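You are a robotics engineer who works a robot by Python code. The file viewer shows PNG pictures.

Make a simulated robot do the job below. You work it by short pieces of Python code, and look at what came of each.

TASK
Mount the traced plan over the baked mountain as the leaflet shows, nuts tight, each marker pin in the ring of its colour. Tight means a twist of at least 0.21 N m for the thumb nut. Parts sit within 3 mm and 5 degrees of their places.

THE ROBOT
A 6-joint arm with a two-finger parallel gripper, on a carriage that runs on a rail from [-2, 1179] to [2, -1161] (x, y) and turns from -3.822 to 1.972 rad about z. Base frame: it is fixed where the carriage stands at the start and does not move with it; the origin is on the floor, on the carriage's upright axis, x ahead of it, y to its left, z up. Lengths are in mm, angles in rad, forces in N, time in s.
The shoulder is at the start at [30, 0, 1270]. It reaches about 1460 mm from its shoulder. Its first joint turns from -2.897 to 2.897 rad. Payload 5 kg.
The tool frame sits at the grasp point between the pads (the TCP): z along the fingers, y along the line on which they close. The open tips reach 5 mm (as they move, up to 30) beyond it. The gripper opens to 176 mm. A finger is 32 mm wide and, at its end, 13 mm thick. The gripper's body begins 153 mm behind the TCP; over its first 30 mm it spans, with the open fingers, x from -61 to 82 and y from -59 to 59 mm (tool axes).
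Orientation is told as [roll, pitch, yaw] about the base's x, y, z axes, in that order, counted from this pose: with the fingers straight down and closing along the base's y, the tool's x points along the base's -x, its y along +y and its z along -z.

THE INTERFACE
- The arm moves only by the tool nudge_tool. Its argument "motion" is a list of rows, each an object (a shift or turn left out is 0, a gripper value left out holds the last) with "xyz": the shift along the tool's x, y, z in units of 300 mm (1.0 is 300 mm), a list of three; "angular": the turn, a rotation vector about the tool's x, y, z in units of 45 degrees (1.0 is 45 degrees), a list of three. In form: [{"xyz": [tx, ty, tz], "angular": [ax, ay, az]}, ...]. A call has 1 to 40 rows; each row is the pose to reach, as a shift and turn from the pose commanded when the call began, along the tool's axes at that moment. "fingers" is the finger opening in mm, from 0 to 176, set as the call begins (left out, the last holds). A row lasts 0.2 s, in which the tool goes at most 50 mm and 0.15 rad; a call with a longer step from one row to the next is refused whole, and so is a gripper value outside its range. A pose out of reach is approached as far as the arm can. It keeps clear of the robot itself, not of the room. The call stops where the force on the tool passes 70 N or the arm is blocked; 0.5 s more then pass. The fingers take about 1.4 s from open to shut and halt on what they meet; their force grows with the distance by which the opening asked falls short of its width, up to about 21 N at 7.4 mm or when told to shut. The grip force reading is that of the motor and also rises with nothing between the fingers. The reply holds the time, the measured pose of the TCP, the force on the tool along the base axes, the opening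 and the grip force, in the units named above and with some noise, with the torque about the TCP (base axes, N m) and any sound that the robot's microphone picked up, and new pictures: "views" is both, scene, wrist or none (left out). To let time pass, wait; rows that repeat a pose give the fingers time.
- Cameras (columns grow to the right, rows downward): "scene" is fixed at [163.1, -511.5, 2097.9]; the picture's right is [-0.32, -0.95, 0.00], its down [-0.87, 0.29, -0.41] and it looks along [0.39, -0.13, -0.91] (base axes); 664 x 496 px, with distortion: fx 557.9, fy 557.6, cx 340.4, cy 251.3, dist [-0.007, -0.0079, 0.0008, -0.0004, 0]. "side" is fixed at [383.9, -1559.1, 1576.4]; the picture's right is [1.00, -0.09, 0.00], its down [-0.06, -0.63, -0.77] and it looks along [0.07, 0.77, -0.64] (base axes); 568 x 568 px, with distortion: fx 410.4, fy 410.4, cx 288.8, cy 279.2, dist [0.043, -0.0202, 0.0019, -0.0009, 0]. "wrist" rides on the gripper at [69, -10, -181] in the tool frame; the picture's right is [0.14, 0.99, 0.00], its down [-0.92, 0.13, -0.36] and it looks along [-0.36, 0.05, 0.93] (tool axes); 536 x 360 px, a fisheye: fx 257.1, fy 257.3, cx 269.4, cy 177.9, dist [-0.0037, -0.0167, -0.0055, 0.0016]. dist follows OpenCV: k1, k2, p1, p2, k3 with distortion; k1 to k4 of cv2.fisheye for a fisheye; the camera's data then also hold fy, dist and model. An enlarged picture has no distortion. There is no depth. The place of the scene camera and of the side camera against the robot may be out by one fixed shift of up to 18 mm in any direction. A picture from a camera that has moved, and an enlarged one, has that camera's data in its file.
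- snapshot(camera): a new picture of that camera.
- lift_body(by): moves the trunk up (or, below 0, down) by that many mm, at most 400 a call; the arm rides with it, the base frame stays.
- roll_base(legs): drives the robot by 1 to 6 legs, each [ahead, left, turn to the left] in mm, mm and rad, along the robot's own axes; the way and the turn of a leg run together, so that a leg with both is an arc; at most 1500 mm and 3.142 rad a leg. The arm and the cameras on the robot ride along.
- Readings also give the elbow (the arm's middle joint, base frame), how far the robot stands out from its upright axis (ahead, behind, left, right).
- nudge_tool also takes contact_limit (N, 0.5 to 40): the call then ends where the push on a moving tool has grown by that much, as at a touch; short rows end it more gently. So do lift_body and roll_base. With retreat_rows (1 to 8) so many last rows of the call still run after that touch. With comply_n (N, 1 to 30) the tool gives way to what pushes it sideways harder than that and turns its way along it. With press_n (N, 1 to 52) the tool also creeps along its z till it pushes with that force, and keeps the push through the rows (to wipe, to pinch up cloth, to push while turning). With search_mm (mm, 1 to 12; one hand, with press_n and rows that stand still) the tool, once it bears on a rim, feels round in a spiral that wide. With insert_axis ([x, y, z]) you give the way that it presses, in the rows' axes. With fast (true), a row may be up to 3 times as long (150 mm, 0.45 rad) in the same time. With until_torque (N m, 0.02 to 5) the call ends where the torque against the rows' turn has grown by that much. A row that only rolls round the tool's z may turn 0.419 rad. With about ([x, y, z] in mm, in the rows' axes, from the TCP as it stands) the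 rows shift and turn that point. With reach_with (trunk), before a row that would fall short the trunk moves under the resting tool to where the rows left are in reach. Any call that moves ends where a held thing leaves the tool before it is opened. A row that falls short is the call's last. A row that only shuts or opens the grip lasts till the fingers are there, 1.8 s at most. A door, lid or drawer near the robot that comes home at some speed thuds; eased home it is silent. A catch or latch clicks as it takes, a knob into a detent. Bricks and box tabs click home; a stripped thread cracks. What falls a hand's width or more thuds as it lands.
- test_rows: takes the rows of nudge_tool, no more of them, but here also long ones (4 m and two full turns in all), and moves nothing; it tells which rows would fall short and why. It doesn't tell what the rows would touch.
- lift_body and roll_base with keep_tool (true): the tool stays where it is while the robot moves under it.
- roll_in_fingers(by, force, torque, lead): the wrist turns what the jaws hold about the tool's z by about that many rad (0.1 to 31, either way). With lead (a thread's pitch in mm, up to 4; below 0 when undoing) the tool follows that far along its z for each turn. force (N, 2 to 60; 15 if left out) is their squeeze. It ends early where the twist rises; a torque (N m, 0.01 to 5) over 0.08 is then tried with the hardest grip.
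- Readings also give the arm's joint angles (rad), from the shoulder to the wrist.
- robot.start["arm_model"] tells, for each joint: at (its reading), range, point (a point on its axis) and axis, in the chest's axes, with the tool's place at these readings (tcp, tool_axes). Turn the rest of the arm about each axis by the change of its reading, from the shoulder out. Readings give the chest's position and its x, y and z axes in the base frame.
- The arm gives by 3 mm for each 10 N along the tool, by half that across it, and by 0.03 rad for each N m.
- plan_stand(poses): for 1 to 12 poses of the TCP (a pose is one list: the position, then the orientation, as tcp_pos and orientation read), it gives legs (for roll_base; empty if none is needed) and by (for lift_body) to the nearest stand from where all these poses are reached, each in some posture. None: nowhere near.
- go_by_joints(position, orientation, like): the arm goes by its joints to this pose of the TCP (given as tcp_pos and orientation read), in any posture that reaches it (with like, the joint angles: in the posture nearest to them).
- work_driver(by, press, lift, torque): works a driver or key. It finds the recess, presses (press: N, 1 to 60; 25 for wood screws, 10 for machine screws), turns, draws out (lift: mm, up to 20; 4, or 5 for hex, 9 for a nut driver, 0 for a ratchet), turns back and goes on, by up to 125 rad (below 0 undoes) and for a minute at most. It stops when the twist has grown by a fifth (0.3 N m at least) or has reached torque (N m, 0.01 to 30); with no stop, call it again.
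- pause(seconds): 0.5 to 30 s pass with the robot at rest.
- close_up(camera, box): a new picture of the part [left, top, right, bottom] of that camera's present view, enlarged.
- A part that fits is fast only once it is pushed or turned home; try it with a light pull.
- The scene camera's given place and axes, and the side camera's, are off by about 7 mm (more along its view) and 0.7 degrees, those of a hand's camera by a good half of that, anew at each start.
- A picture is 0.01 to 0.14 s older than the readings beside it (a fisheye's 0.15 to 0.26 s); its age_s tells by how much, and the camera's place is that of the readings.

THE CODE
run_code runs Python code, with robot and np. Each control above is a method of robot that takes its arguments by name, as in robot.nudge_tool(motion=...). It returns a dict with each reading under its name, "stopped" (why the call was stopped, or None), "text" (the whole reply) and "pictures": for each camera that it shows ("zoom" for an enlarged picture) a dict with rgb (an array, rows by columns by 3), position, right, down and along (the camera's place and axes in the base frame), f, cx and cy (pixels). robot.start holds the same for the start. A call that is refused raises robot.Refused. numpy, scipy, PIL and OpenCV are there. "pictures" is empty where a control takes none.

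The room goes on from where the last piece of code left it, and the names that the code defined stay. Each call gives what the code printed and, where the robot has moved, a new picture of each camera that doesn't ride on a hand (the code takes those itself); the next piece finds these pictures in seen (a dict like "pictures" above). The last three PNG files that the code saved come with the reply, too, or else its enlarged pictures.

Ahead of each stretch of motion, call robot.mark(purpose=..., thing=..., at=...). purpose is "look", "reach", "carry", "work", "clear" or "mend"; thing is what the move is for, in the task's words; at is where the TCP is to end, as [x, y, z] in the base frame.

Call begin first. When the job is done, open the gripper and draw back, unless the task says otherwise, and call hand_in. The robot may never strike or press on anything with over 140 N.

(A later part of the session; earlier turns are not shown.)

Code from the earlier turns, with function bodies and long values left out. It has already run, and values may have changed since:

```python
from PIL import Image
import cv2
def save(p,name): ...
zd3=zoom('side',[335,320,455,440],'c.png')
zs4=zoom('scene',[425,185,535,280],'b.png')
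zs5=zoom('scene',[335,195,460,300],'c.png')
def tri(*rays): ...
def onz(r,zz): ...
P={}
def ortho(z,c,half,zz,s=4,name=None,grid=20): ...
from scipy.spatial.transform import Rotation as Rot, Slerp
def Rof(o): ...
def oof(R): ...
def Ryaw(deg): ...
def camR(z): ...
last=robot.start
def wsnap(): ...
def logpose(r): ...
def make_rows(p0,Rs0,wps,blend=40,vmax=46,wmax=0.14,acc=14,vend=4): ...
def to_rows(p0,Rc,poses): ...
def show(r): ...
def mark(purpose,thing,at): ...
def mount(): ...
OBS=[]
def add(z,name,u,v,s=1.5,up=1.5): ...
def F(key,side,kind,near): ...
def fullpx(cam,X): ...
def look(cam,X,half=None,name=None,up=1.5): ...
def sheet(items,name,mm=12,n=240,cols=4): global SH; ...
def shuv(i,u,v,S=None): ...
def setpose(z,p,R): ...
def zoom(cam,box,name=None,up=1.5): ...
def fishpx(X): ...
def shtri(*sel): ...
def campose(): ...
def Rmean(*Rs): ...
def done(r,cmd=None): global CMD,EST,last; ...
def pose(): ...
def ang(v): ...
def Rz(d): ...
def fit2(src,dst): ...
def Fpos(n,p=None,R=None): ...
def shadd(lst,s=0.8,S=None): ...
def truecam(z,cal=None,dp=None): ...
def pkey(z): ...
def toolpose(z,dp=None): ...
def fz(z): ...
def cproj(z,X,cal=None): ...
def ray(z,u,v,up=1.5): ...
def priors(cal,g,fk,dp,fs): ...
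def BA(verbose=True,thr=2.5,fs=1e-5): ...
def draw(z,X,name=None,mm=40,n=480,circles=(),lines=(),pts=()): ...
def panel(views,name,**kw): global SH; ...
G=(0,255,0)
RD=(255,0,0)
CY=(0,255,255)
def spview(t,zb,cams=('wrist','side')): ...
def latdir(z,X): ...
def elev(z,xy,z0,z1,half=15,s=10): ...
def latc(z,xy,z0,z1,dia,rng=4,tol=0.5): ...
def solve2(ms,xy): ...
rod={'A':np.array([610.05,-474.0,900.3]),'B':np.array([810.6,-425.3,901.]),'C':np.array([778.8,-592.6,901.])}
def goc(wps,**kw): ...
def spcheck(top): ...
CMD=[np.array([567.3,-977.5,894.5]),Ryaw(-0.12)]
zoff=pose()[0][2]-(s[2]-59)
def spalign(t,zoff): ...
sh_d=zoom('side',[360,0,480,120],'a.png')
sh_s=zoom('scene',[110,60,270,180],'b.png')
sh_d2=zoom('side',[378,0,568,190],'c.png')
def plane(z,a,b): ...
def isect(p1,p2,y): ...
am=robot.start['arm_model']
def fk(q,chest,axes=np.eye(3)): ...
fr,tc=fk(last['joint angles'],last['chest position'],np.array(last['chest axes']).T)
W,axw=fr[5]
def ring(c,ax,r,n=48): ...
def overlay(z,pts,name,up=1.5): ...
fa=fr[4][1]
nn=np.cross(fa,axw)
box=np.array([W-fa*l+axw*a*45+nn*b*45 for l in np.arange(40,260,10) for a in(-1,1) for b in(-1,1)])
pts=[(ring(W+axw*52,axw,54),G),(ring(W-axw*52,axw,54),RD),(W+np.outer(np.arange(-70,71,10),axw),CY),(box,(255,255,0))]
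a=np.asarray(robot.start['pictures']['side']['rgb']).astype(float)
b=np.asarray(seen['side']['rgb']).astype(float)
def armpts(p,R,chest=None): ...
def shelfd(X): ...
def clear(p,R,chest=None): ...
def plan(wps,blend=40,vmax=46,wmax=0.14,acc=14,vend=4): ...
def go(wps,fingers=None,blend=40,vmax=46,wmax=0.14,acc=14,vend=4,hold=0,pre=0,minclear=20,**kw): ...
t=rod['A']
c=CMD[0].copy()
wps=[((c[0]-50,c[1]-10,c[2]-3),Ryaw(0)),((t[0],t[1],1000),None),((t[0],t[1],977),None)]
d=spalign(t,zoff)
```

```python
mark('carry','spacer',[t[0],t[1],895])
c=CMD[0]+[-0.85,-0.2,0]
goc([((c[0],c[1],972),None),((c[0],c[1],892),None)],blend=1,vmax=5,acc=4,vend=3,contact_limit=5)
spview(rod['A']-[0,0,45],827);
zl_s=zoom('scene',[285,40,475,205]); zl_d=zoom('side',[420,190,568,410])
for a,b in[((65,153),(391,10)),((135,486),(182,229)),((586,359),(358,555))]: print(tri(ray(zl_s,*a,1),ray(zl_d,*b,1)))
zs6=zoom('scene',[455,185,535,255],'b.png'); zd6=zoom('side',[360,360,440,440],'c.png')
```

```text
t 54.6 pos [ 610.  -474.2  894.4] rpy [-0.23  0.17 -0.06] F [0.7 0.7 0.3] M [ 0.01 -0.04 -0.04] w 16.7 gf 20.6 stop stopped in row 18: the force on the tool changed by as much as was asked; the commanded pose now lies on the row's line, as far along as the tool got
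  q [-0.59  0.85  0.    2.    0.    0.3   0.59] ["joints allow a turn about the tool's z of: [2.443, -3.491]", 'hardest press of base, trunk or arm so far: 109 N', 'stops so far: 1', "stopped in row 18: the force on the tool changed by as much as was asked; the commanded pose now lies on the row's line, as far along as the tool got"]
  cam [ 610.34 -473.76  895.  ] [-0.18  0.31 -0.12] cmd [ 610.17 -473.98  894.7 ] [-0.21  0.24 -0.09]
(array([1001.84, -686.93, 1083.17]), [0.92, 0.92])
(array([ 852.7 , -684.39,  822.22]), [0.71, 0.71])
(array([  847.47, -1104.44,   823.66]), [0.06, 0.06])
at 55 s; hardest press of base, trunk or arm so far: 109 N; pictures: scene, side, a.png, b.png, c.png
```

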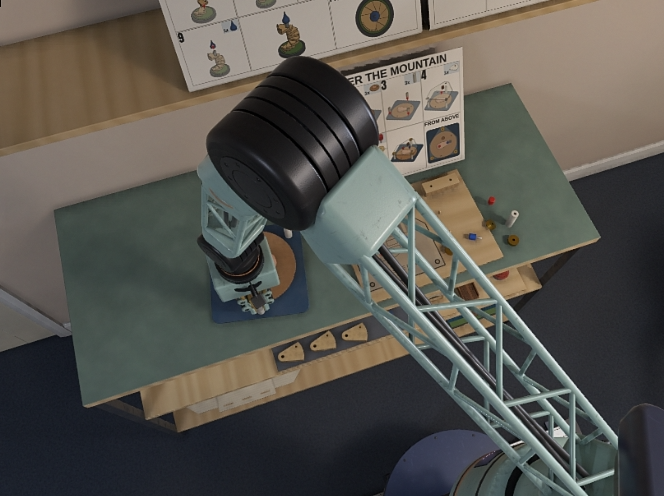

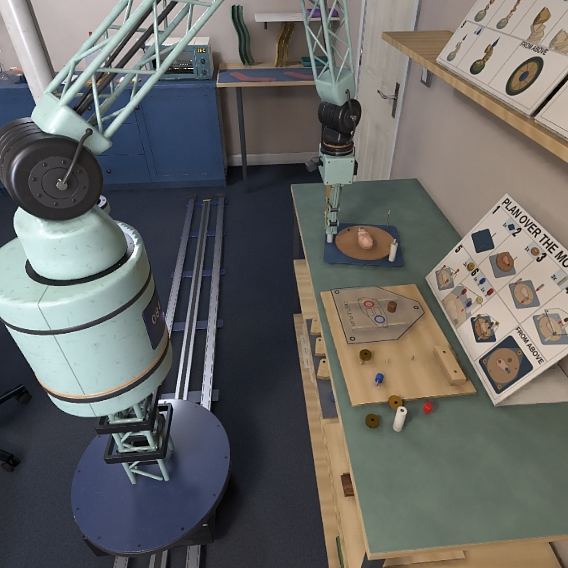

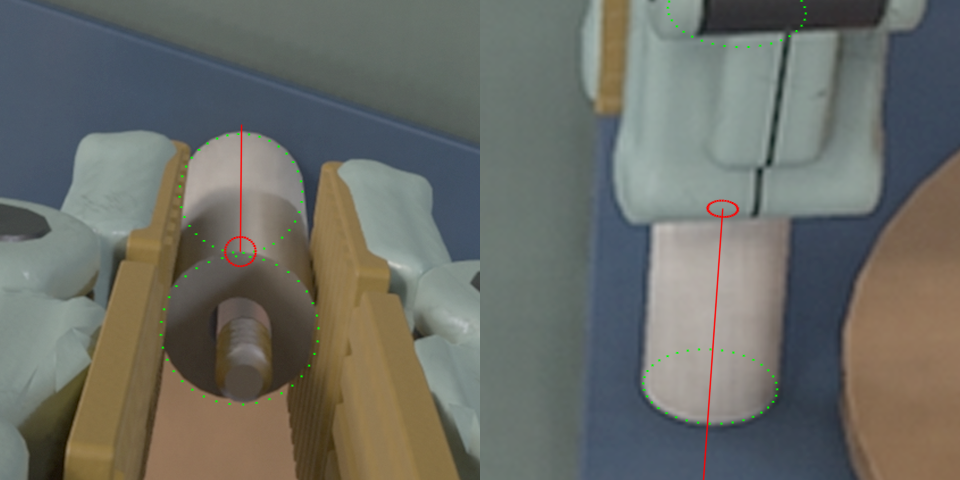

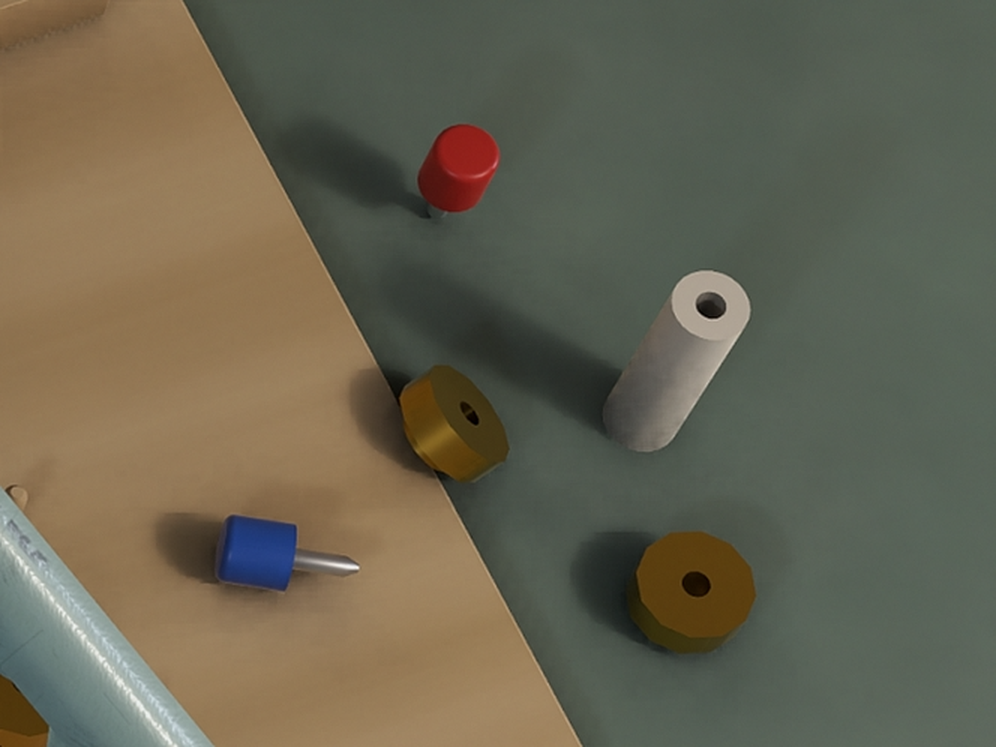

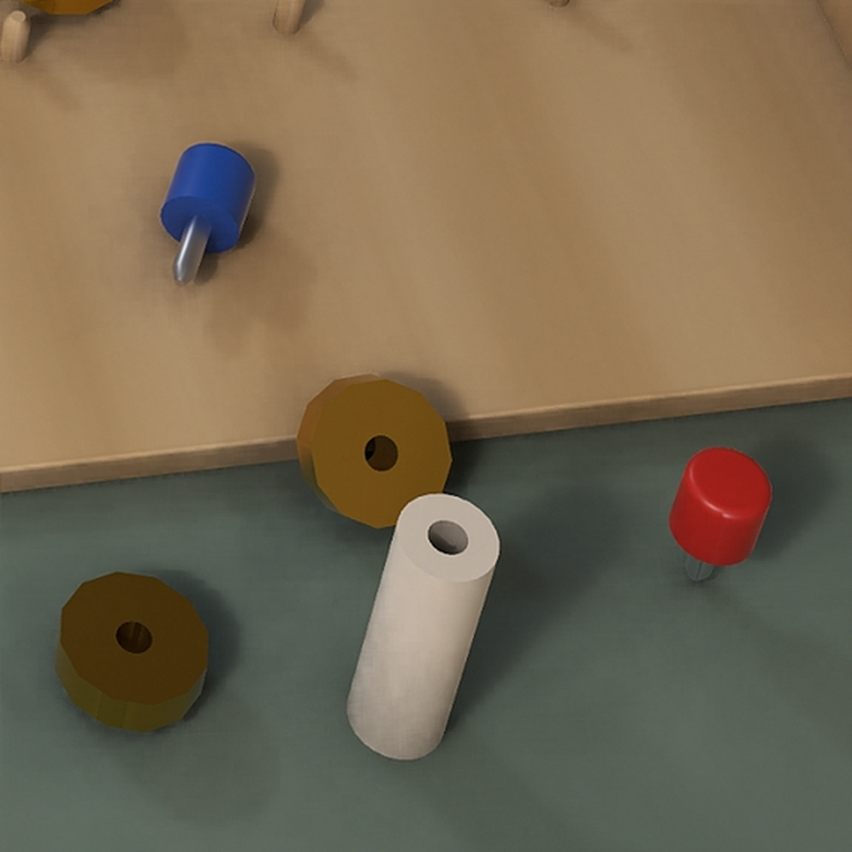

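```python
def show(r):
    print('t',r['clock'],'pos',np.array(r['tcp_pos']),'rpy',np.degrees(r['orientation']),'F',np.array(r['contact_force']),'M',np.array(r['moment']),'w',r['grip_width'],'gf',r['gripper_force'])
    std=('clock','tcp_pos','orientation','contact_force','moment','grip_width','gripper_force','joint angles','elbow','trunk travel','robot x','stands out','chest','hardest press of base, trunk or arm so far: 109','stops so far: 1')
    ex=[l for l in r['text'].split('\n') if not l.startswith(std)]
    print('  q',np.array(r['joint angles']),ex)
c=CMD[0].copy(); s=P['sp3top']; Rl=Rof([0,np.radians(-15),0])
Gp=s-[0,0,14]; tcp=Gp-16*Rl[:,2]; print(tcp)
mark('clear','spacer',[c[0],c[1],965])
go([((c[0],c[1],965),None),((tcp[0],tcp[1],1100),Rl)],fingers=40,pre=2,blend=25)
mark('reach','spacer',tcp)
c=CMD[0].copy(); z0=last['chest position'][2]
r=done(robot.lift_body(by=-170)); print(r['chest position'])
CMD=[c+[0,0,r['chest position'][2]-z0],Rl]; print(CMD[0])
go([(tcp,None)],hold=2)
X=pose()[0]+16*Rl[:,2]; X[2]=s[2]
panel([(look('wrist',X),X),(look('scene',X),X)],'a.png',mm=30,n=400,circles=[(X,9,G),(X,3.5,G)]);
```

```text
[  629.91 -1132.63   878.73]
t 59.7 pos [  630.5 -1133.5  1099.2] rpy [  0.23 -14.67   0.23] F [0.5 0.2 0.9] M [-0.03 -0.01  0.  ] w 40.2 gf 0.1
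  q [ 0.48  0.48  0.    2.22  0.52  0.26 -0.98] ["joints allow a turn about the tool's z of: [4.014, -2.094]"]
  cam [  631.22 -1132.85  1100.95] [  0.31 -14.57   0.11] cmd [  629.91 -1132.63  1100.  ] [  0. -15.   0.]
t 62.3 pos [  631.3 -1133.3   930.6] rpy [  0.   -14.78   0.17] F [ 1.  -0.3 -0.4] M [-0.02  0.01 -0.04] w 40.2 gf 0.0
  q [ 0.48  0.47  0.    2.22  0.5   0.25 -0.96] []
  cam [  631.35 -1133.32   931.  ] [  0.01 -14.72   0.1 ] cmd [  631.33 -1133.31   930.8 ] [  0.01 -14.75   0.13]
[1.5, -862.1, 1099.7]
[  629.91 -1132.63   928.4 ]
t 63.7 pos [  631.4 -1133.5   879.3] rpy [  0.   -14.78   0.17] F [-0.3  1.  -0.4] M [ 0.02  0.03 -0.03] w 40.2 gf 0.1
  q [ 0.48  0.55  0.    2.24  0.79  0.17 -1.26] ['mean force: [-0.18, -0.36, -0.64]', "joints allow a turn about the tool's z of: [4.363, -1.745]"]
  cam [  631.34 -1132.54   881.05] [ -0.04 -14.65   0.22] cmd [  629.91 -1132.63   878.73] [  0. -15.   0.]
at 64 s; hardest press of base, trunk or arm so far: 109 N; pictures: scene, side, a.png
```

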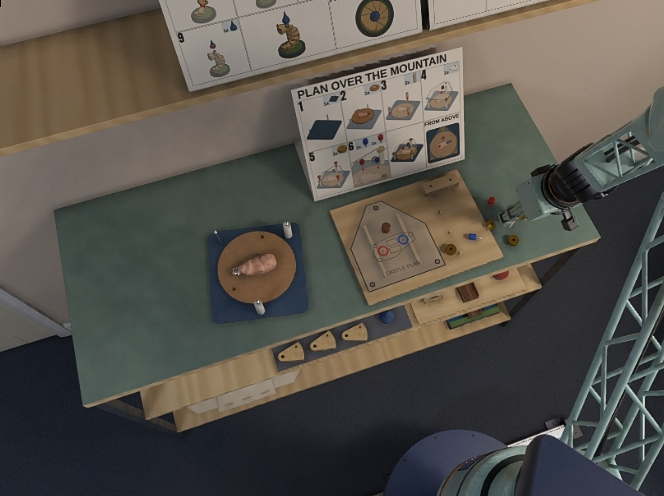

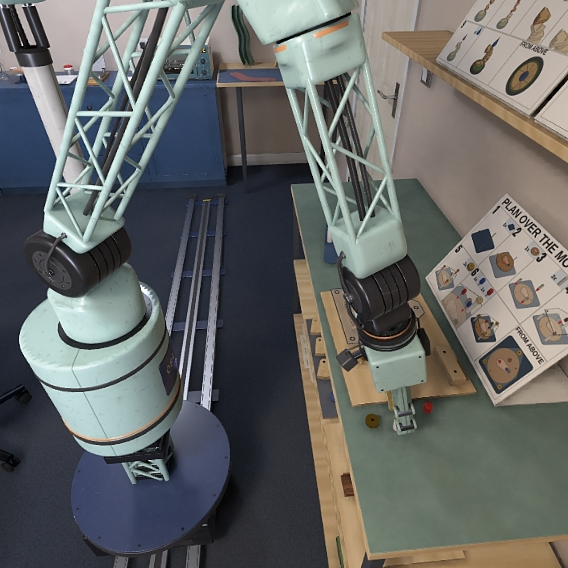

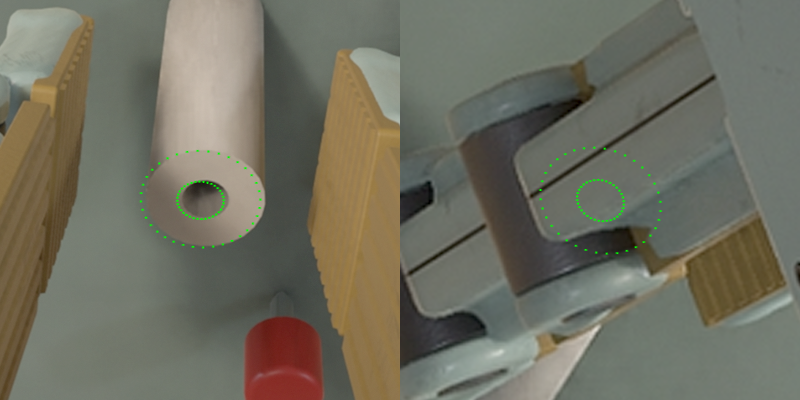

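```python
CMD=[np.array([631.0,-1132.9,880.]),Rl]
go([(CMD[0]+[0,0.6,0],None)],fingers=0,hold=3)
assert 16<last['grip_width']<19.5
c=CMD[0].copy(); zoff=c[2]-(s[2]-59); t=rod['B']; tx=t[0]-(s[0]-c[0])
wps=[((c[0]+3,c[1],940),None),((c[0]+25,c[1]+90,990),None),((tx,t[1],992),None),((tx,t[1],908+zoff),None)]
print(np.round([clear(*q) for q in plan(wps)]))
mark('carry','spacer',[tx,t[1],827+zoff])
go(wps,blend=45,hold=2,minclear=30)
d=spalign(t,zoff); print(d)
```

```text
t 65.0 pos [  631.4 -1131.6   880.7] rpy [  0.   -14.78   0.17] F [ 0.8  0.1 -0.2] M [0.02 0.   0.01] w 17.8 gf 20.5
  q [ 0.48  0.55  0.    2.24  0.79  0.17 -1.25] ['mean force: [-0.03, -0.13, -0.18]', "joints allow a turn about the tool's z of: [4.363, -1.745]"]
  cam [  631.64 -1131.68   879.95] [ -0.01 -14.65   0.15] cmd [  631.  -1132.3   880. ] [  0. -15.   0.]
[245. 235. 223. 210. 193. 182. 172. 162. 153. 144. 135. 126. 117. 105.  93.  82.  70.  59.  50.  49.  51.]
t 69.7 pos [ 807.4 -426.3  969.8] rpy [  0.06 -14.95   0.23] F [-0.8 -0.6  0.2] M [-0.02  0.   -0.04] w 17.8 gf 20.7
  q [-0.57  0.67  0.    1.65 -0.24  0.61  0.74] ['mean force: [0.03, 0.16, -0.87]', "joints allow a turn about the tool's z of: [2.269, -3.665]"]
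  cam [ 806.11 -424.69  969.62] [  0.05 -14.89   0.06] cmd [ 807.55 -425.3   969.72] [  0. -15.   0.]
wrist rod [-0.13  5.95  1.13] spacer [ 0.  17.9  9.9] [ 0.08 -1.  ]
side rod [0.25 5.8  4.23] spacer [ 0.   17.7   4.39] [ 0.94 -0.35]
scene rod [0.15 5.9  1.8 ] spacer [-2.35 18.1   1.15] [ 0.14 -0.99]
wrist+side [0.32 0.15] scene+side [-0.73 -2.63] bottom z 907.9938752907092
[-0.08 -1.18]
at 70 s; hardest press of base, trunk or arm so far: 109 N; pictures: scene, side, a.png
```

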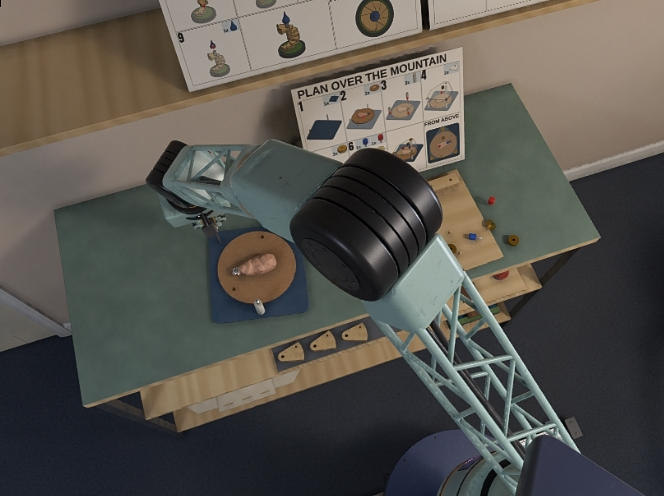

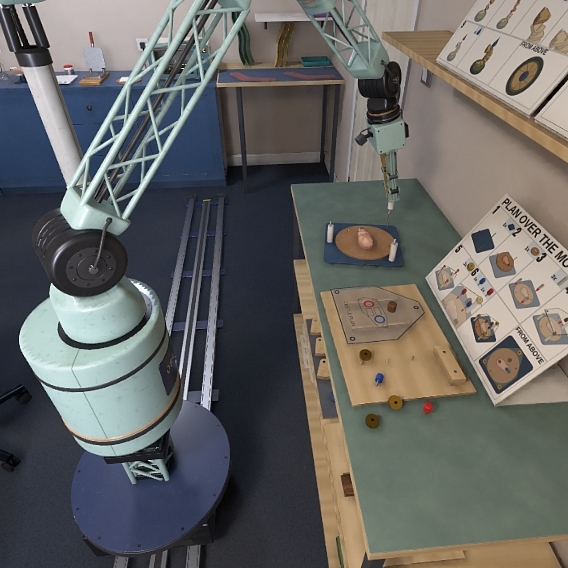

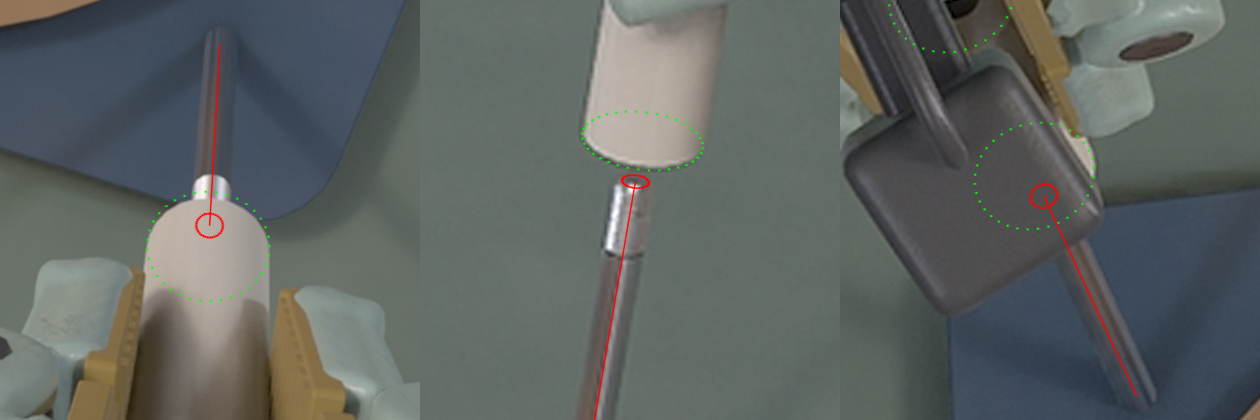

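```python
c=CMD[0]+[0.3,0.15,0]
goc([((c[0],c[1],c[2]-5),None),((c[0],c[1],827+zoff-3.5),None)],blend=1,vmax=5,acc=4,vend=3,contact_limit=5)
spview(rod['B']-[0,0,45],827);
zp=zoom('side',[325,260,435,370])
kn=P['knobtop']
for z in(zs5,zp): print(latc(z,kn,848,858,22,3,1.5))
print(solve2([latc(z,kn,850,858,22,3,1.5) for z in(zs5,zp)],kn))
th,f=fit2([P['phA'],P['phB'],P['phC']],[rod['A'],rod['B'],rod['C']]); print(th,[f(P['ph'+k])-rod[k][:2] for k in 'ABC'],f(kn),f(P['red_ring']),f(P['blue_ring']))
corners=np.array([onz(ray(zs5,u,v),843.5) for u,v in[(276,76),(380,42),(696,202),(839,496),(295,689),(166,383)]]); print(corners,np.linalg.norm(corners[:,:2]-kn[:2],axis=1))
m=cv2.moments(corners[:,:2].astype(np.float32)); print(m['m00'],m['m10']/m['m00'],m['m01']/m['m00'])
```

```text
t 74.0 pos [ 808.3 -425.   887.7] rpy [  0.06 -14.95   0.23] F [ 0.8 -0.2  0.5] M [-0.02 -0.04  0.  ] w 17.8 gf 20.4
  q [-0.57  0.76  0.    1.68 -0.29  0.5   0.81] ["joints allow a turn about the tool's z of: [2.094, -3.84]", "stopped in row 18: the force on the tool changed by as much as was asked; the commanded pose now lies on the row's line, as far along as the tool got"]
  cam [ 807.08 -424.75  887.85] [ -0.08 -14.81   0.12] cmd [ 807.69 -424.88  887.77] [ -0.01 -14.88   0.18]
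(array([-0.3 , 21.8 ,  4.94]), array([-0.49, -0.87]))
(array([ 0.35, 21.8 ,  6.41]), array([ 0.91, -0.4 ]))
[ 708.8  -824.05]
167.3667558173545 [array([-0.  ,  0.11]), array([-0.14, -0.17]), array([0.14, 0.06])] [ 674.27 -486.11] [ 718.83 -523.  ] [ 718.96 -463.86]
[[ 787.72 -801.52  843.5 ]
 [ 788.85 -841.51  843.5 ]
 [ 693.3  -924.55  843.5 ]
 [ 574.   -928.27  843.5 ]
 [ 567.7  -729.14  843.5 ]
 [ 686.88 -725.01  843.5 ]] [ 82.51  82.33 101.52 169.99 169.76 101.44]
35566.70520225167 662.8628494401651 -825.6723537157566
at 74 s; hardest press of base, trunk or arm so far: 109 N; pictures: scene, side, a.png
```

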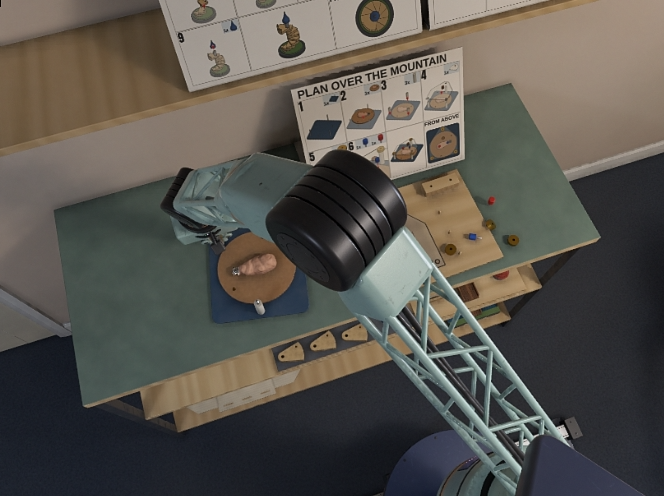

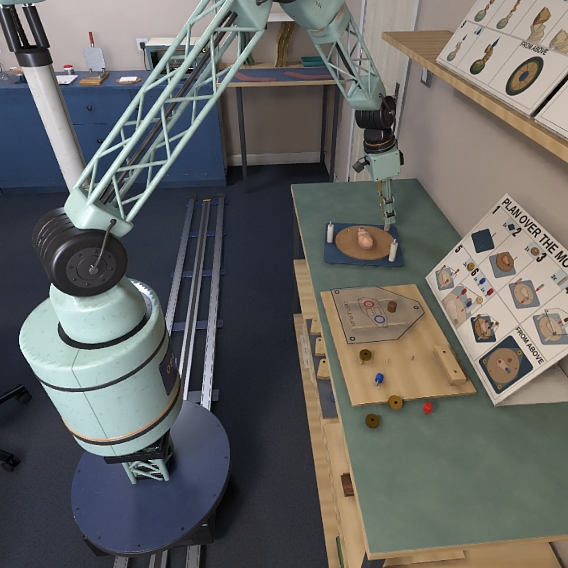

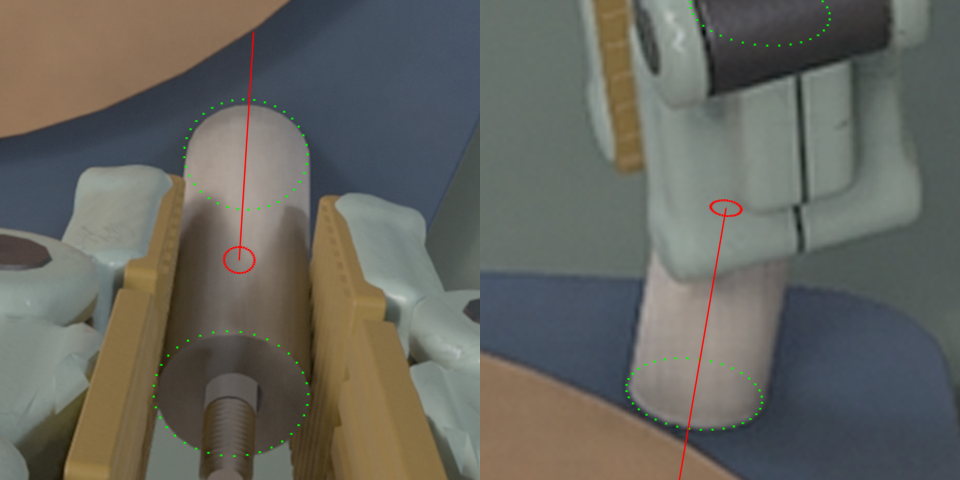

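```python
kn=np.array([708.8,-824.05,863.5]); c=CMD[0].copy()
mark('clear','spacer',[c[0]-25,c[1],955])
go([((c[0]-25,c[1],955),None)],fingers=44,pre=2,vend=12)
mark('reach','traced plan',[kn[0],kn[1],876])
go([((kn[0],kn[1],955),Ryaw(-88)),((kn[0],kn[1],876.5),None)],hold=2,minclear=35)
X=pose()[0].copy(); X[2]=kn[2]
S=panel([(look('wrist',X),X),(look('side',X),X)],'a.png',mm=36,n=450,circles=[(X-[0,0,2],11,G),(X-[0,0,20],11,G)])
ms=[latc(z,X,849,858,21.8,3,0.4) for _,z,*_ in S]; print(ms)
```

```text
t 76.2 pos [ 782.3 -425.7  954.9] rpy [  0.06 -15.07   0.23] F [ 0.3 -0.4  0.7] M [-0.01  0.   -0.01] w 43.8 gf 0.1
  q [-0.58  0.66  0.    1.71 -0.27  0.56  0.79] ["joints allow a turn about the tool's z of: [2.094, -3.665]"]
  cam [ 782.71 -424.63  956.1 ] [ -0.02 -14.93   0.14] cmd [ 782.85 -425.15  955.  ] [  0. -15.   0.]
t 79.8 pos [ 709.2 -824.7  876.7] rpy [  0.17   0.   -87.95] F [-0.8  0.   0.7] M [0.01 0.04 0.  ] w 43.8 gf 0.0
  q [-0.06  0.62  0.    2.03  0.    0.5   1.59] ['mean force: [0.23, 0.14, -0.4]', "joints allow a turn about the tool's z of: [1.396, -4.538]"]
  cam [ 709.63 -824.8   877.54] [  0.07   0.06 -87.84] cmd [ 708.8  -824.05  876.5 ] [  0.   0. -88.]
[(array([-1.13, 22.2 , 11.94]), array([-0.99, -0.17])), (array([-0.45, 21.8 ,  6.76]), array([ 0.91, -0.41]))]
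at 80 s; hardest press of base, trunk or arm so far: 109 N; pictures: scene, side, a.png
```

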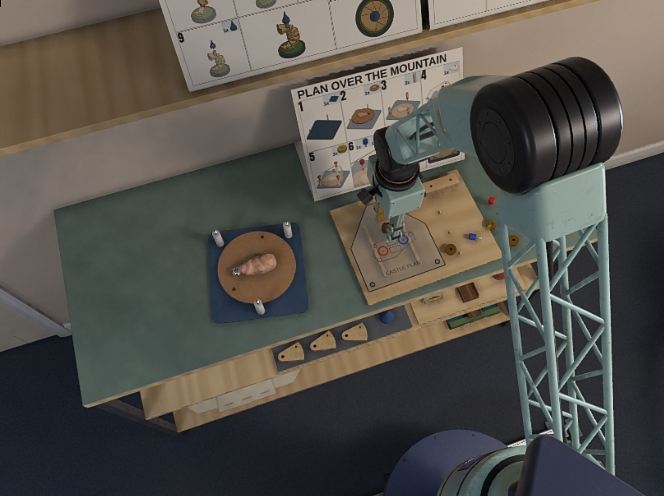

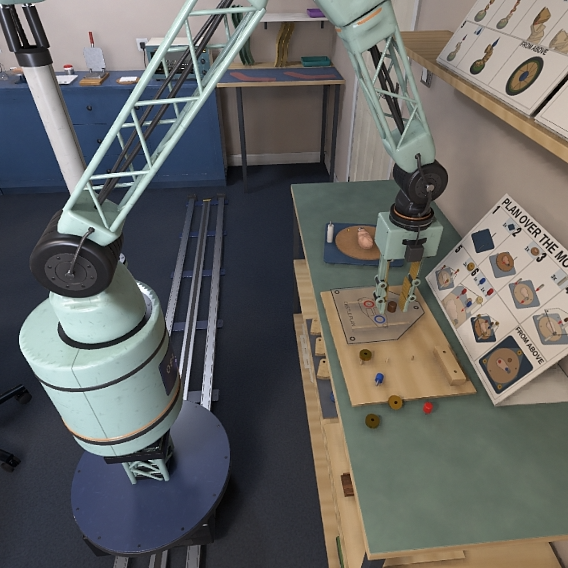

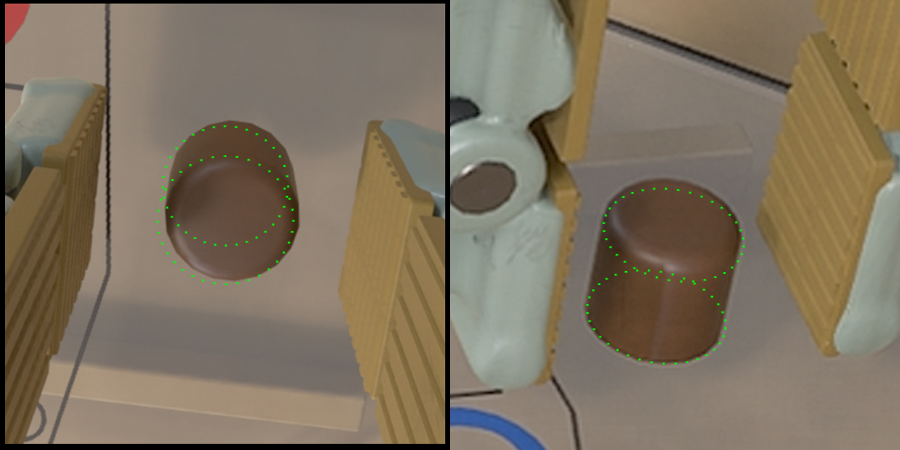

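```python
go([(CMD[0]+[0.9,0.6,-1.5],None)],fingers=0,hold=3)
pg,Rg=pose(); cg=[CMD[0].copy(),CMD[1].copy()]
Sg=sheet([(n,look(c,P[n]),P[n]) for c in('wrist','scene','side') for n in('phA','phB','phC')],'a.png',cols=3)
```

```text
t 80.7 pos [ 709.8 -824.1  875. ] rpy [  0.06   0.   -87.78] F [0.1 0.2 0.9] M [ 0.   -0.01  0.03] w 21.5 gf 20.2
  q [-0.06  0.62  0.    2.02  0.    0.49  1.59] ['mean force: [0.34, 0.01, -0.14]', "joints allow a turn about the tool's z of: [1.396, -4.538]"]
  cam [ 710.37 -822.16  875.16] [  0.06   0.04 -87.87] cmd [ 709.7  -823.45  875.  ] [  0.   0. -88.]
at 81 s; hardest press of base, trunk or arm so far: 109 N; pictures: scene, side, a.png
```

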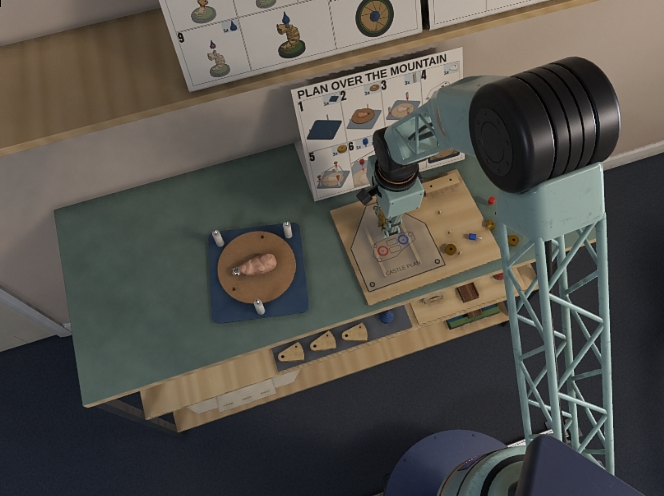

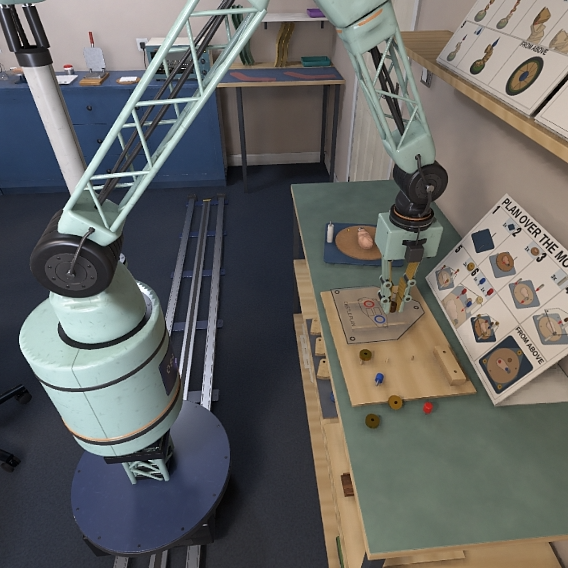

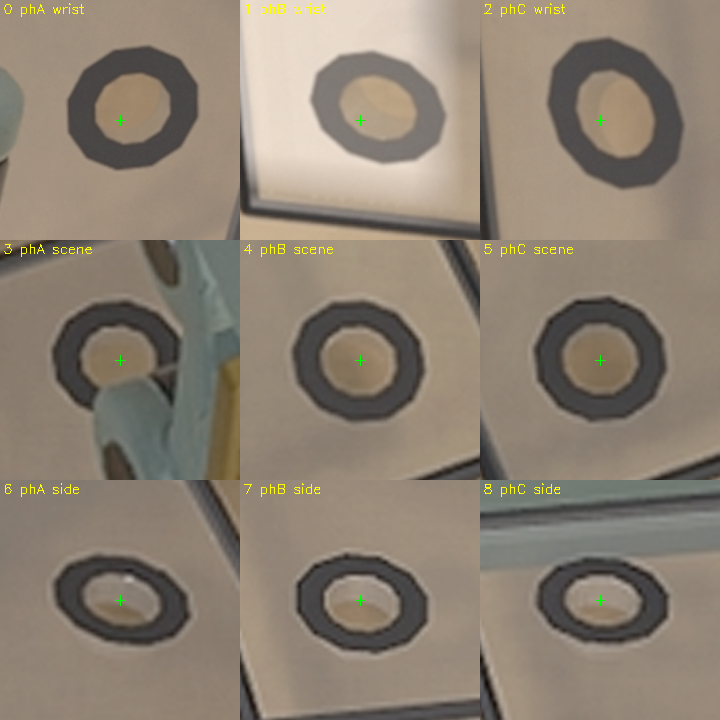

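```python
ht={}
for k,(i,u,v) in zip('ABC',[(0,133,107.5),(1,378,107),(2,615.5,113)]):
    z,a,b=shuv(i,u,v,Sg); ht[k]=Rg.T@(onz(ray(z,a,b,1),843.5)-pg); add(z,'ph'+k,a,b,0.7,1)
print(ht,[np.linalg.norm(ht[a]-ht[b]) for a,b in('AB','AC','BC')])
th,f=fit2([cg[0]+cg[1]@ht[k] for k in'ABC'],[rod[k] for k in'ABC']); t=f(cg[0]); print(th,t)
c=CMD[0].copy(); Rt=Rz(th)@cg[1]
wps=[((c[0],c[1],920),None),((c[0]-5,c[1]+20,972),Rz(12)@cg[1]),((t[0],t[1],972),Rz(-2)@Rt),((t[0],t[1],945),Rt)]
ps=plan(wps,blend=30,vmax=32,wmax=0.13,acc=10)
ct=(corners-cg[0])@cg[1]
mins=[]
for p,R in ps:
    X=p+ct@R.T; X=X[X[:,1]<-660]
    mins.append(min([852+(x[2]-3-822)*0.571-x[0] for x in X]+[999]))
print(len(ps),np.round(mins))
assert min(mins)>30
mark('carry','traced plan',[t[0],t[1],921])
go(wps,blend=30,vmax=32,wmax=0.13,acc=10,hold=2)
p,R=pose()
Sg=sheet([(k,look(c,p+R@ht[k]),p+R@ht[k]) for c in('wrist','scene','side') for k in'ABC'],'a.png',cols=3,mm=18,n=300)
```

```text
{'A': array([ 0.42, 64.77, 31.57]), 'B': array([ -83.61, -122.5 ,   31.46]), 'C': array([  85.49, -122.26,   31.49])} [np.float64(205.26100410061787), np.float64(205.4684492623546), np.float64(169.097981416385)]
167.39318738829627 [ 674.32 -485.5 ]
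28 [ 79.  89. 104. 121. 132. 135. 139. 144. 150. 152. 145. 138. 134. 130. 128. 114. 101.  89.  80. 236. 216. 197. 178. 160. 999. 999. 999. 999.]
t 87.2 pos [ 674.1 -486.6  943.5] rpy [ 0.06  0.11 79.47] F [-0.2 -0.1 -1.4] M [ 0.01  0.08 -0.02] w 21.5 gf 21.0
  q [-0.53  0.61  0.    1.83 -0.    0.7  -0.85] ['mean force: [0.02, 0.27, -1.97]', "joints allow a turn about the tool's z of: [3.84, -2.094]"]
  cam [ 674.4  -485.17  945.44] [ 0.01  0.22 79.31] cmd [ 674.32 -485.5   945.  ] [ 0.    0.   79.39]
at 87 s; hardest press of base, trunk or arm so far: 109 N; pictures: scene, side, a.png
```

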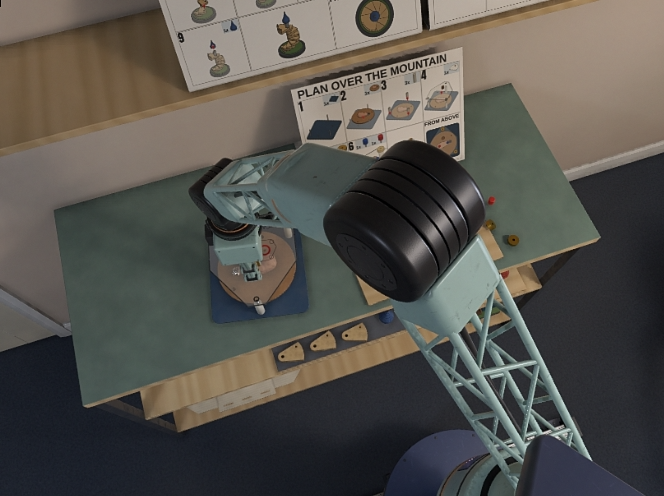

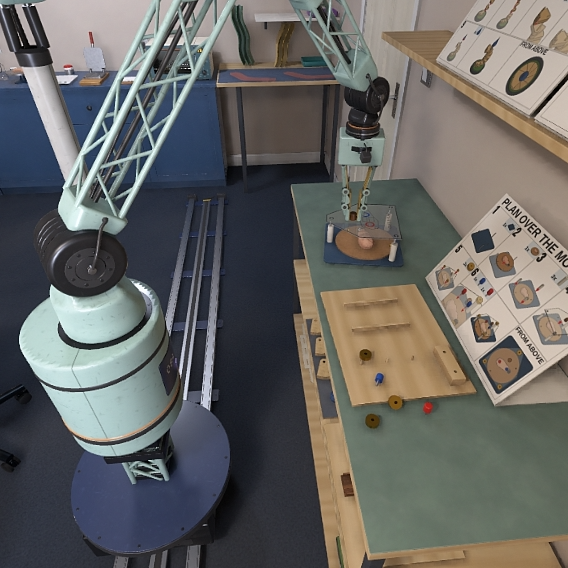

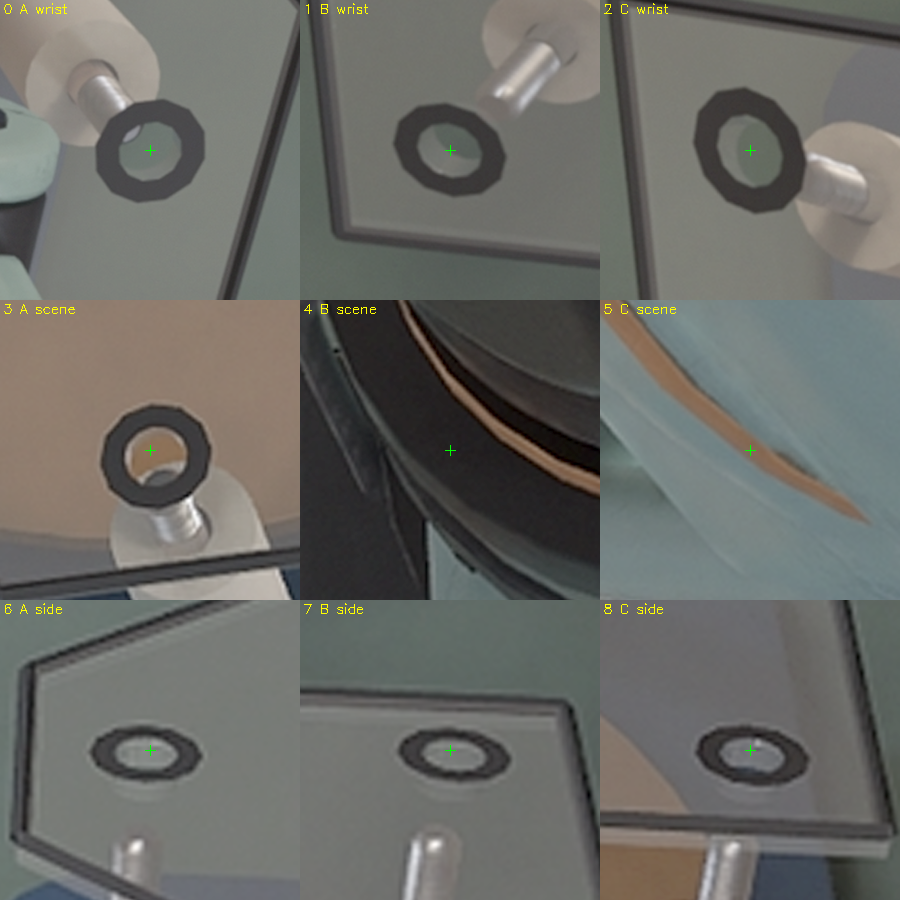

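```python
hA,e=shtri((3,156,456),(6,146,754.5)); print(hA,e,hA[:2]-rod['A'][:2])
for k,(i,u,v) in zip('BC',[(7,454.5,755),(8,752.5,756)]):
    z,a,b=shuv(i,u,v); q=onz(ray(z,a,b,1),hA[2]); print(k,q,q[:2]-rod[k][:2],'lateral',(q-rod[k])@latdir(z,rod[k]))
p,R=pose()
for k,hh,rr,ss in(('A',(0,150.5,150.5),None,(0,93,91)),('B',(1,450,150),(1,497,107),None),('C',(2,750,150),None,None)):
    z,a,b=shuv(*hh); h=onz(ray(z,a,b,1),hA[2]); print(k,'hole',h)
    if rr: z,a,b=shuv(*rr); print('  rod',onz(ray(z,a,b,1),901))
    print('  rod lateral',latc(z,h,889,896,5.9,3,0.15))
```

```text
[ 609.85 -474.69  912.82] [0.14, 0.14] [-0.2  -0.69]
B [ 810.46 -426.83  912.82] [-0.14 -1.53] lateral 0.4076748066340708
C [ 778.93 -592.82  912.82] [ 0.13 -0.22] lateral 0.2030785817626558
A hole [ 610.36 -474.02  912.82]
  rod lateral (array([0.87, 5.75, 3.77]), array([0.79, 0.61]))
B hole [ 810.27 -425.93  912.82]
  rod [ 810.78 -424.58  901.  ]
  rod lateral (array([-0.13,  5.75,  3.45]), array([ 0.67, -0.74]))
C hole [ 778.97 -592.37  912.82]
  rod lateral (array([-0.93,  6.05,  3.49]), array([-0.35, -0.94]))
at 87 s; hardest press of base, trunk or arm so far: 109 N; pictures: none, as the robot has not moved
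```

```python
c=CMD[0]+[0.1,0.75,0]
goc([((c[0],c[1],c[2]-5),None),((c[0],c[1],c[2]-26),None)],blend=1,vmax=4,acc=4,vend=2,contact_limit=4)
p,R=pose()
Sg=sheet([(k,look(c,p+R@ht[k]),p+R@ht[k]) for c in('wrist','side') for k in'ABC'],'a.png',cols=3,mm=18,n=300)
```

```text
t 89.4 pos [ 674.  -484.7  920.6] rpy [ 0.06  0.23 79.47] F [-0.1  0.1  0.5] M [-0.02  0.06  0.04] w 21.5 gf 20.4
  q [-0.53  0.63  0.    1.84 -0.01  0.67 -0.85] ["joints allow a turn about the tool's z of: [3.84, -2.094]", "stopped in row 7: the force on the tool changed by as much as was asked; the commanded pose now lies on the row's line, as far along as the tool got"]
  cam [ 673.91 -484.44  920.97] [ 0.15  0.3  79.5 ] cmd [ 673.95 -484.57  920.78] [ 0.1   0.26 79.49]
at 89 s; hardest press of base, trunk or arm so far: 109 N; pictures: scene, side, a.png
```

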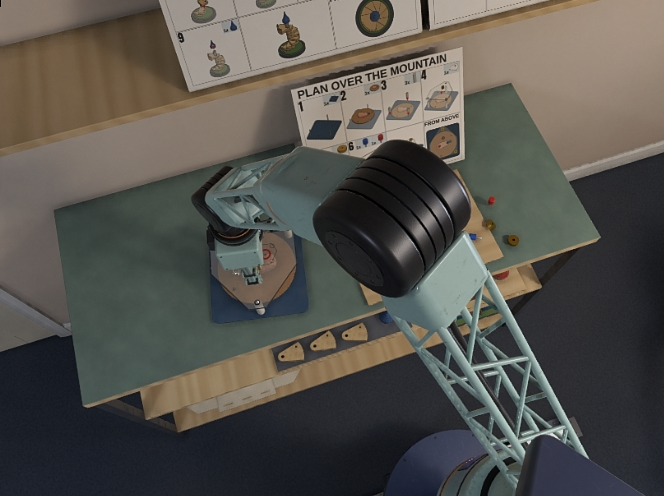

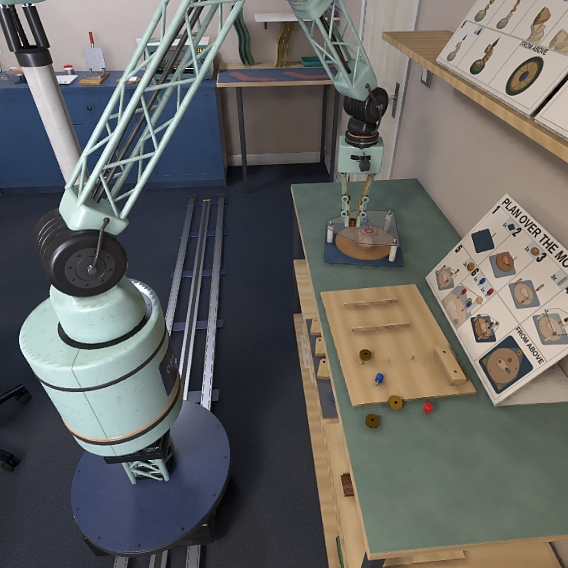

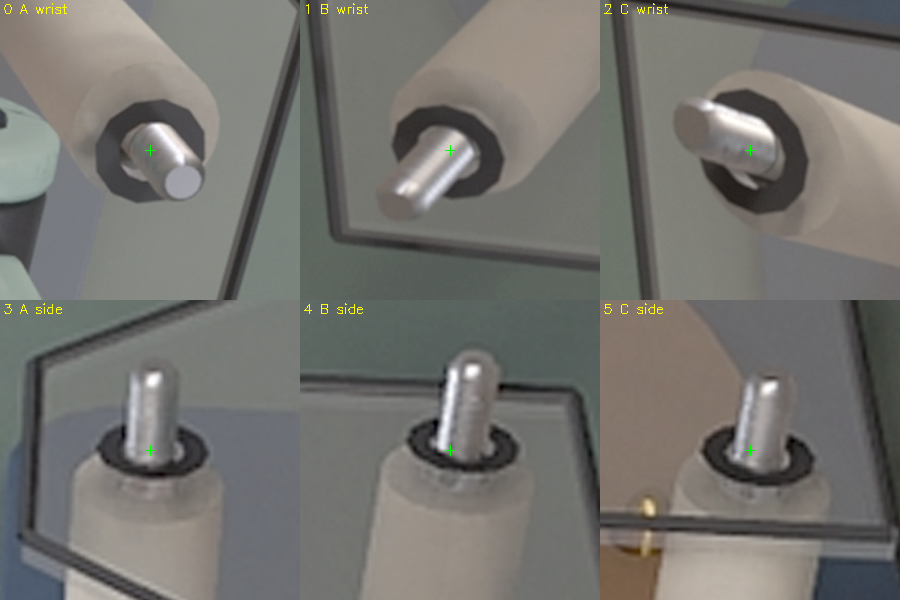

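```python
def gam(im,g=0.6): return (255*(im/255.)**g).astype(np.uint8)
a=ortho(zs4,P['nut1'],35,P['nut1'][2],s=7,grid=10); b=ortho(zs6,P['nut2'],35,P['nut2'][2],s=7,grid=10)
Image.fromarray(gam(np.hstack([a,b]))).save('a.png')
print('peg',tri(ray(zs4,341,527),ray(zd3,189,296)),tri(ray(zs4,260,364),ray(zd3,372,277)))
w_n3=[o[0] for o in OBS if o[3]=='nut3' and o[0]['cam']=='wrist']
X=P['nut3']+[0,4,-5]
Sn3=panel([(zs6,X),(zd6,X),(w_n3[0],X)],'b.png',mm=22,n=400)
X=P['nut1']-[0,0,6]
panel([(look('side',X),X),(look('wrist',X),X)],'c.png',mm=28,n=400);
```

```text
peg (array([ 595.89, -977.66,  837.49]), [0.27, 0.27]) (array([ 655.78, -975.88,  837.98]), [0.07, 0.07])
at 89 s; hardest press of base, trunk or arm so far: 109 N; pictures: a.png, b.png, c.png
```

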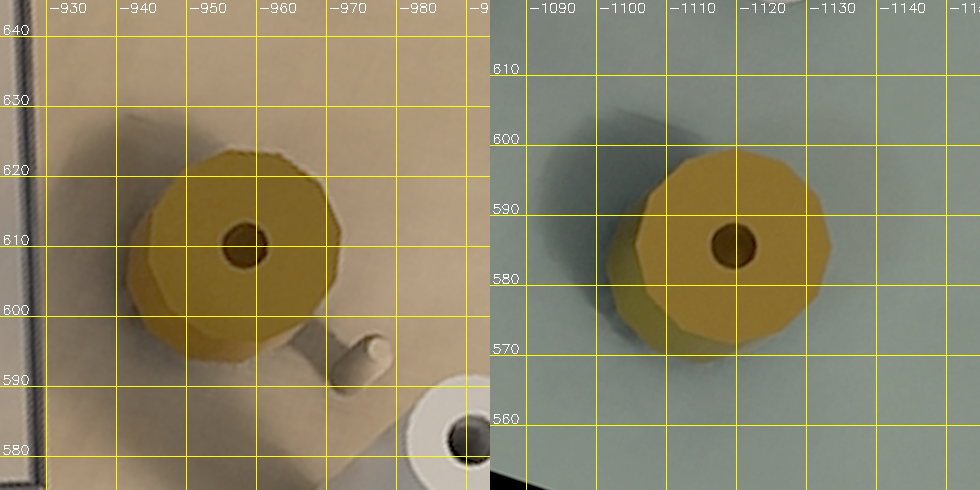

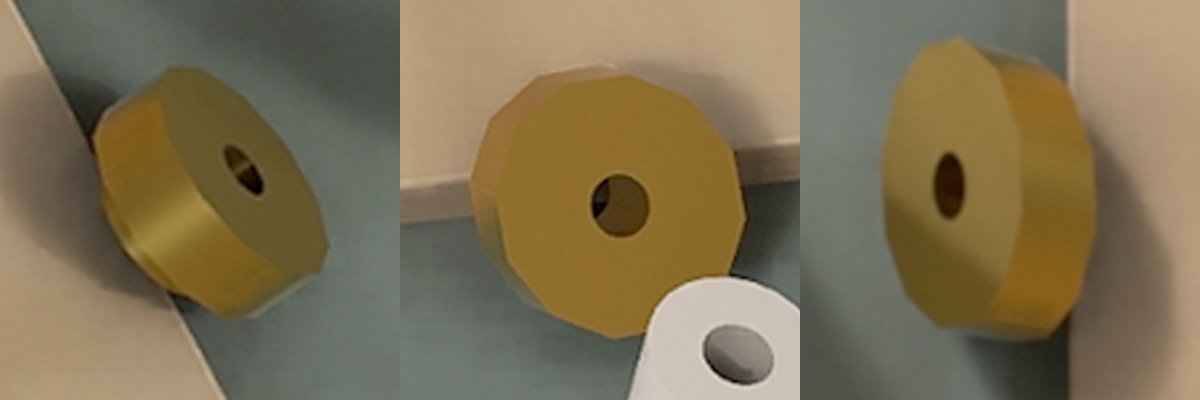

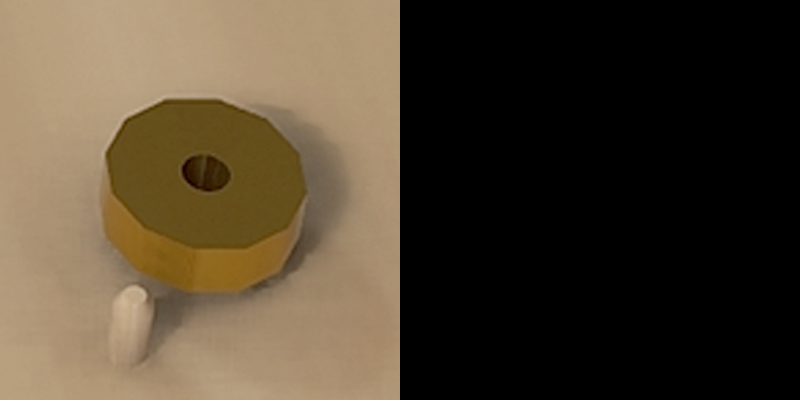

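```python
c=CMD[0].copy(); n1=P['nut1']
mark('reach','thumb nut',[n1[0],n1[1],858])
go([((c[0],c[1],972),None),((n1[0],n1[1]+10,950),Ryaw(51)),((n1[0],n1[1],900),None),((n1[0],n1[1],860),None)],fingers=44,pre=2,hold=2,blend=30)
X=pose()[0].copy(); X[2]=n1[2]
Sn=panel([(look(cm,X),X) for cm in('wrist','side','scene')],'a.png',mm=36,n=400,circles=[(X,13.5,G),(X,3.2,G)])
th,f=fit2([P['phA'],P['phB'],P['phC']],[rod['A'],rod['B'],rod['C']])
Q={'A':rod['A'].copy(),'B':rod['B'].copy(),'C':rod['C'].copy(),'red':np.r_[f(P['red_ring']),889.3],'blue':np.r_[f(P['blue_ring']),889.3]}
for k in'ABC': Q[k][2]=889.3
Sq=sheet([(k,look(cm,Q[k]),Q[k]) for cm in('scene','side') for k in Q],'b.png',cols=5,mm=18,n=240)
```

```text
t 94.0 pos [ 611.1 -958.4  861.7] rpy [ 0.11  0.11 51.28] F [ 0.5 -0.1 -0.5] M [ 0.   -0.03  0.01] w 43.9 gf 0.0
  q [ 0.16  0.57  0.    2.23 -0.01  0.34 -1.06] ['mean force: [0.25, 0.15, -0.4]', "joints allow a turn about the tool's z of: [4.014, -1.92]"]
  cam [ 611.37 -958.21  860.58] [ 0.11  0.12 51.17] cmd [ 610.15 -958.44  860.  ] [ 0.  0. 51.]
at 94 s; hardest press of base, trunk or arm so far: 109 N; pictures: scene, side, a.png, b.png
```

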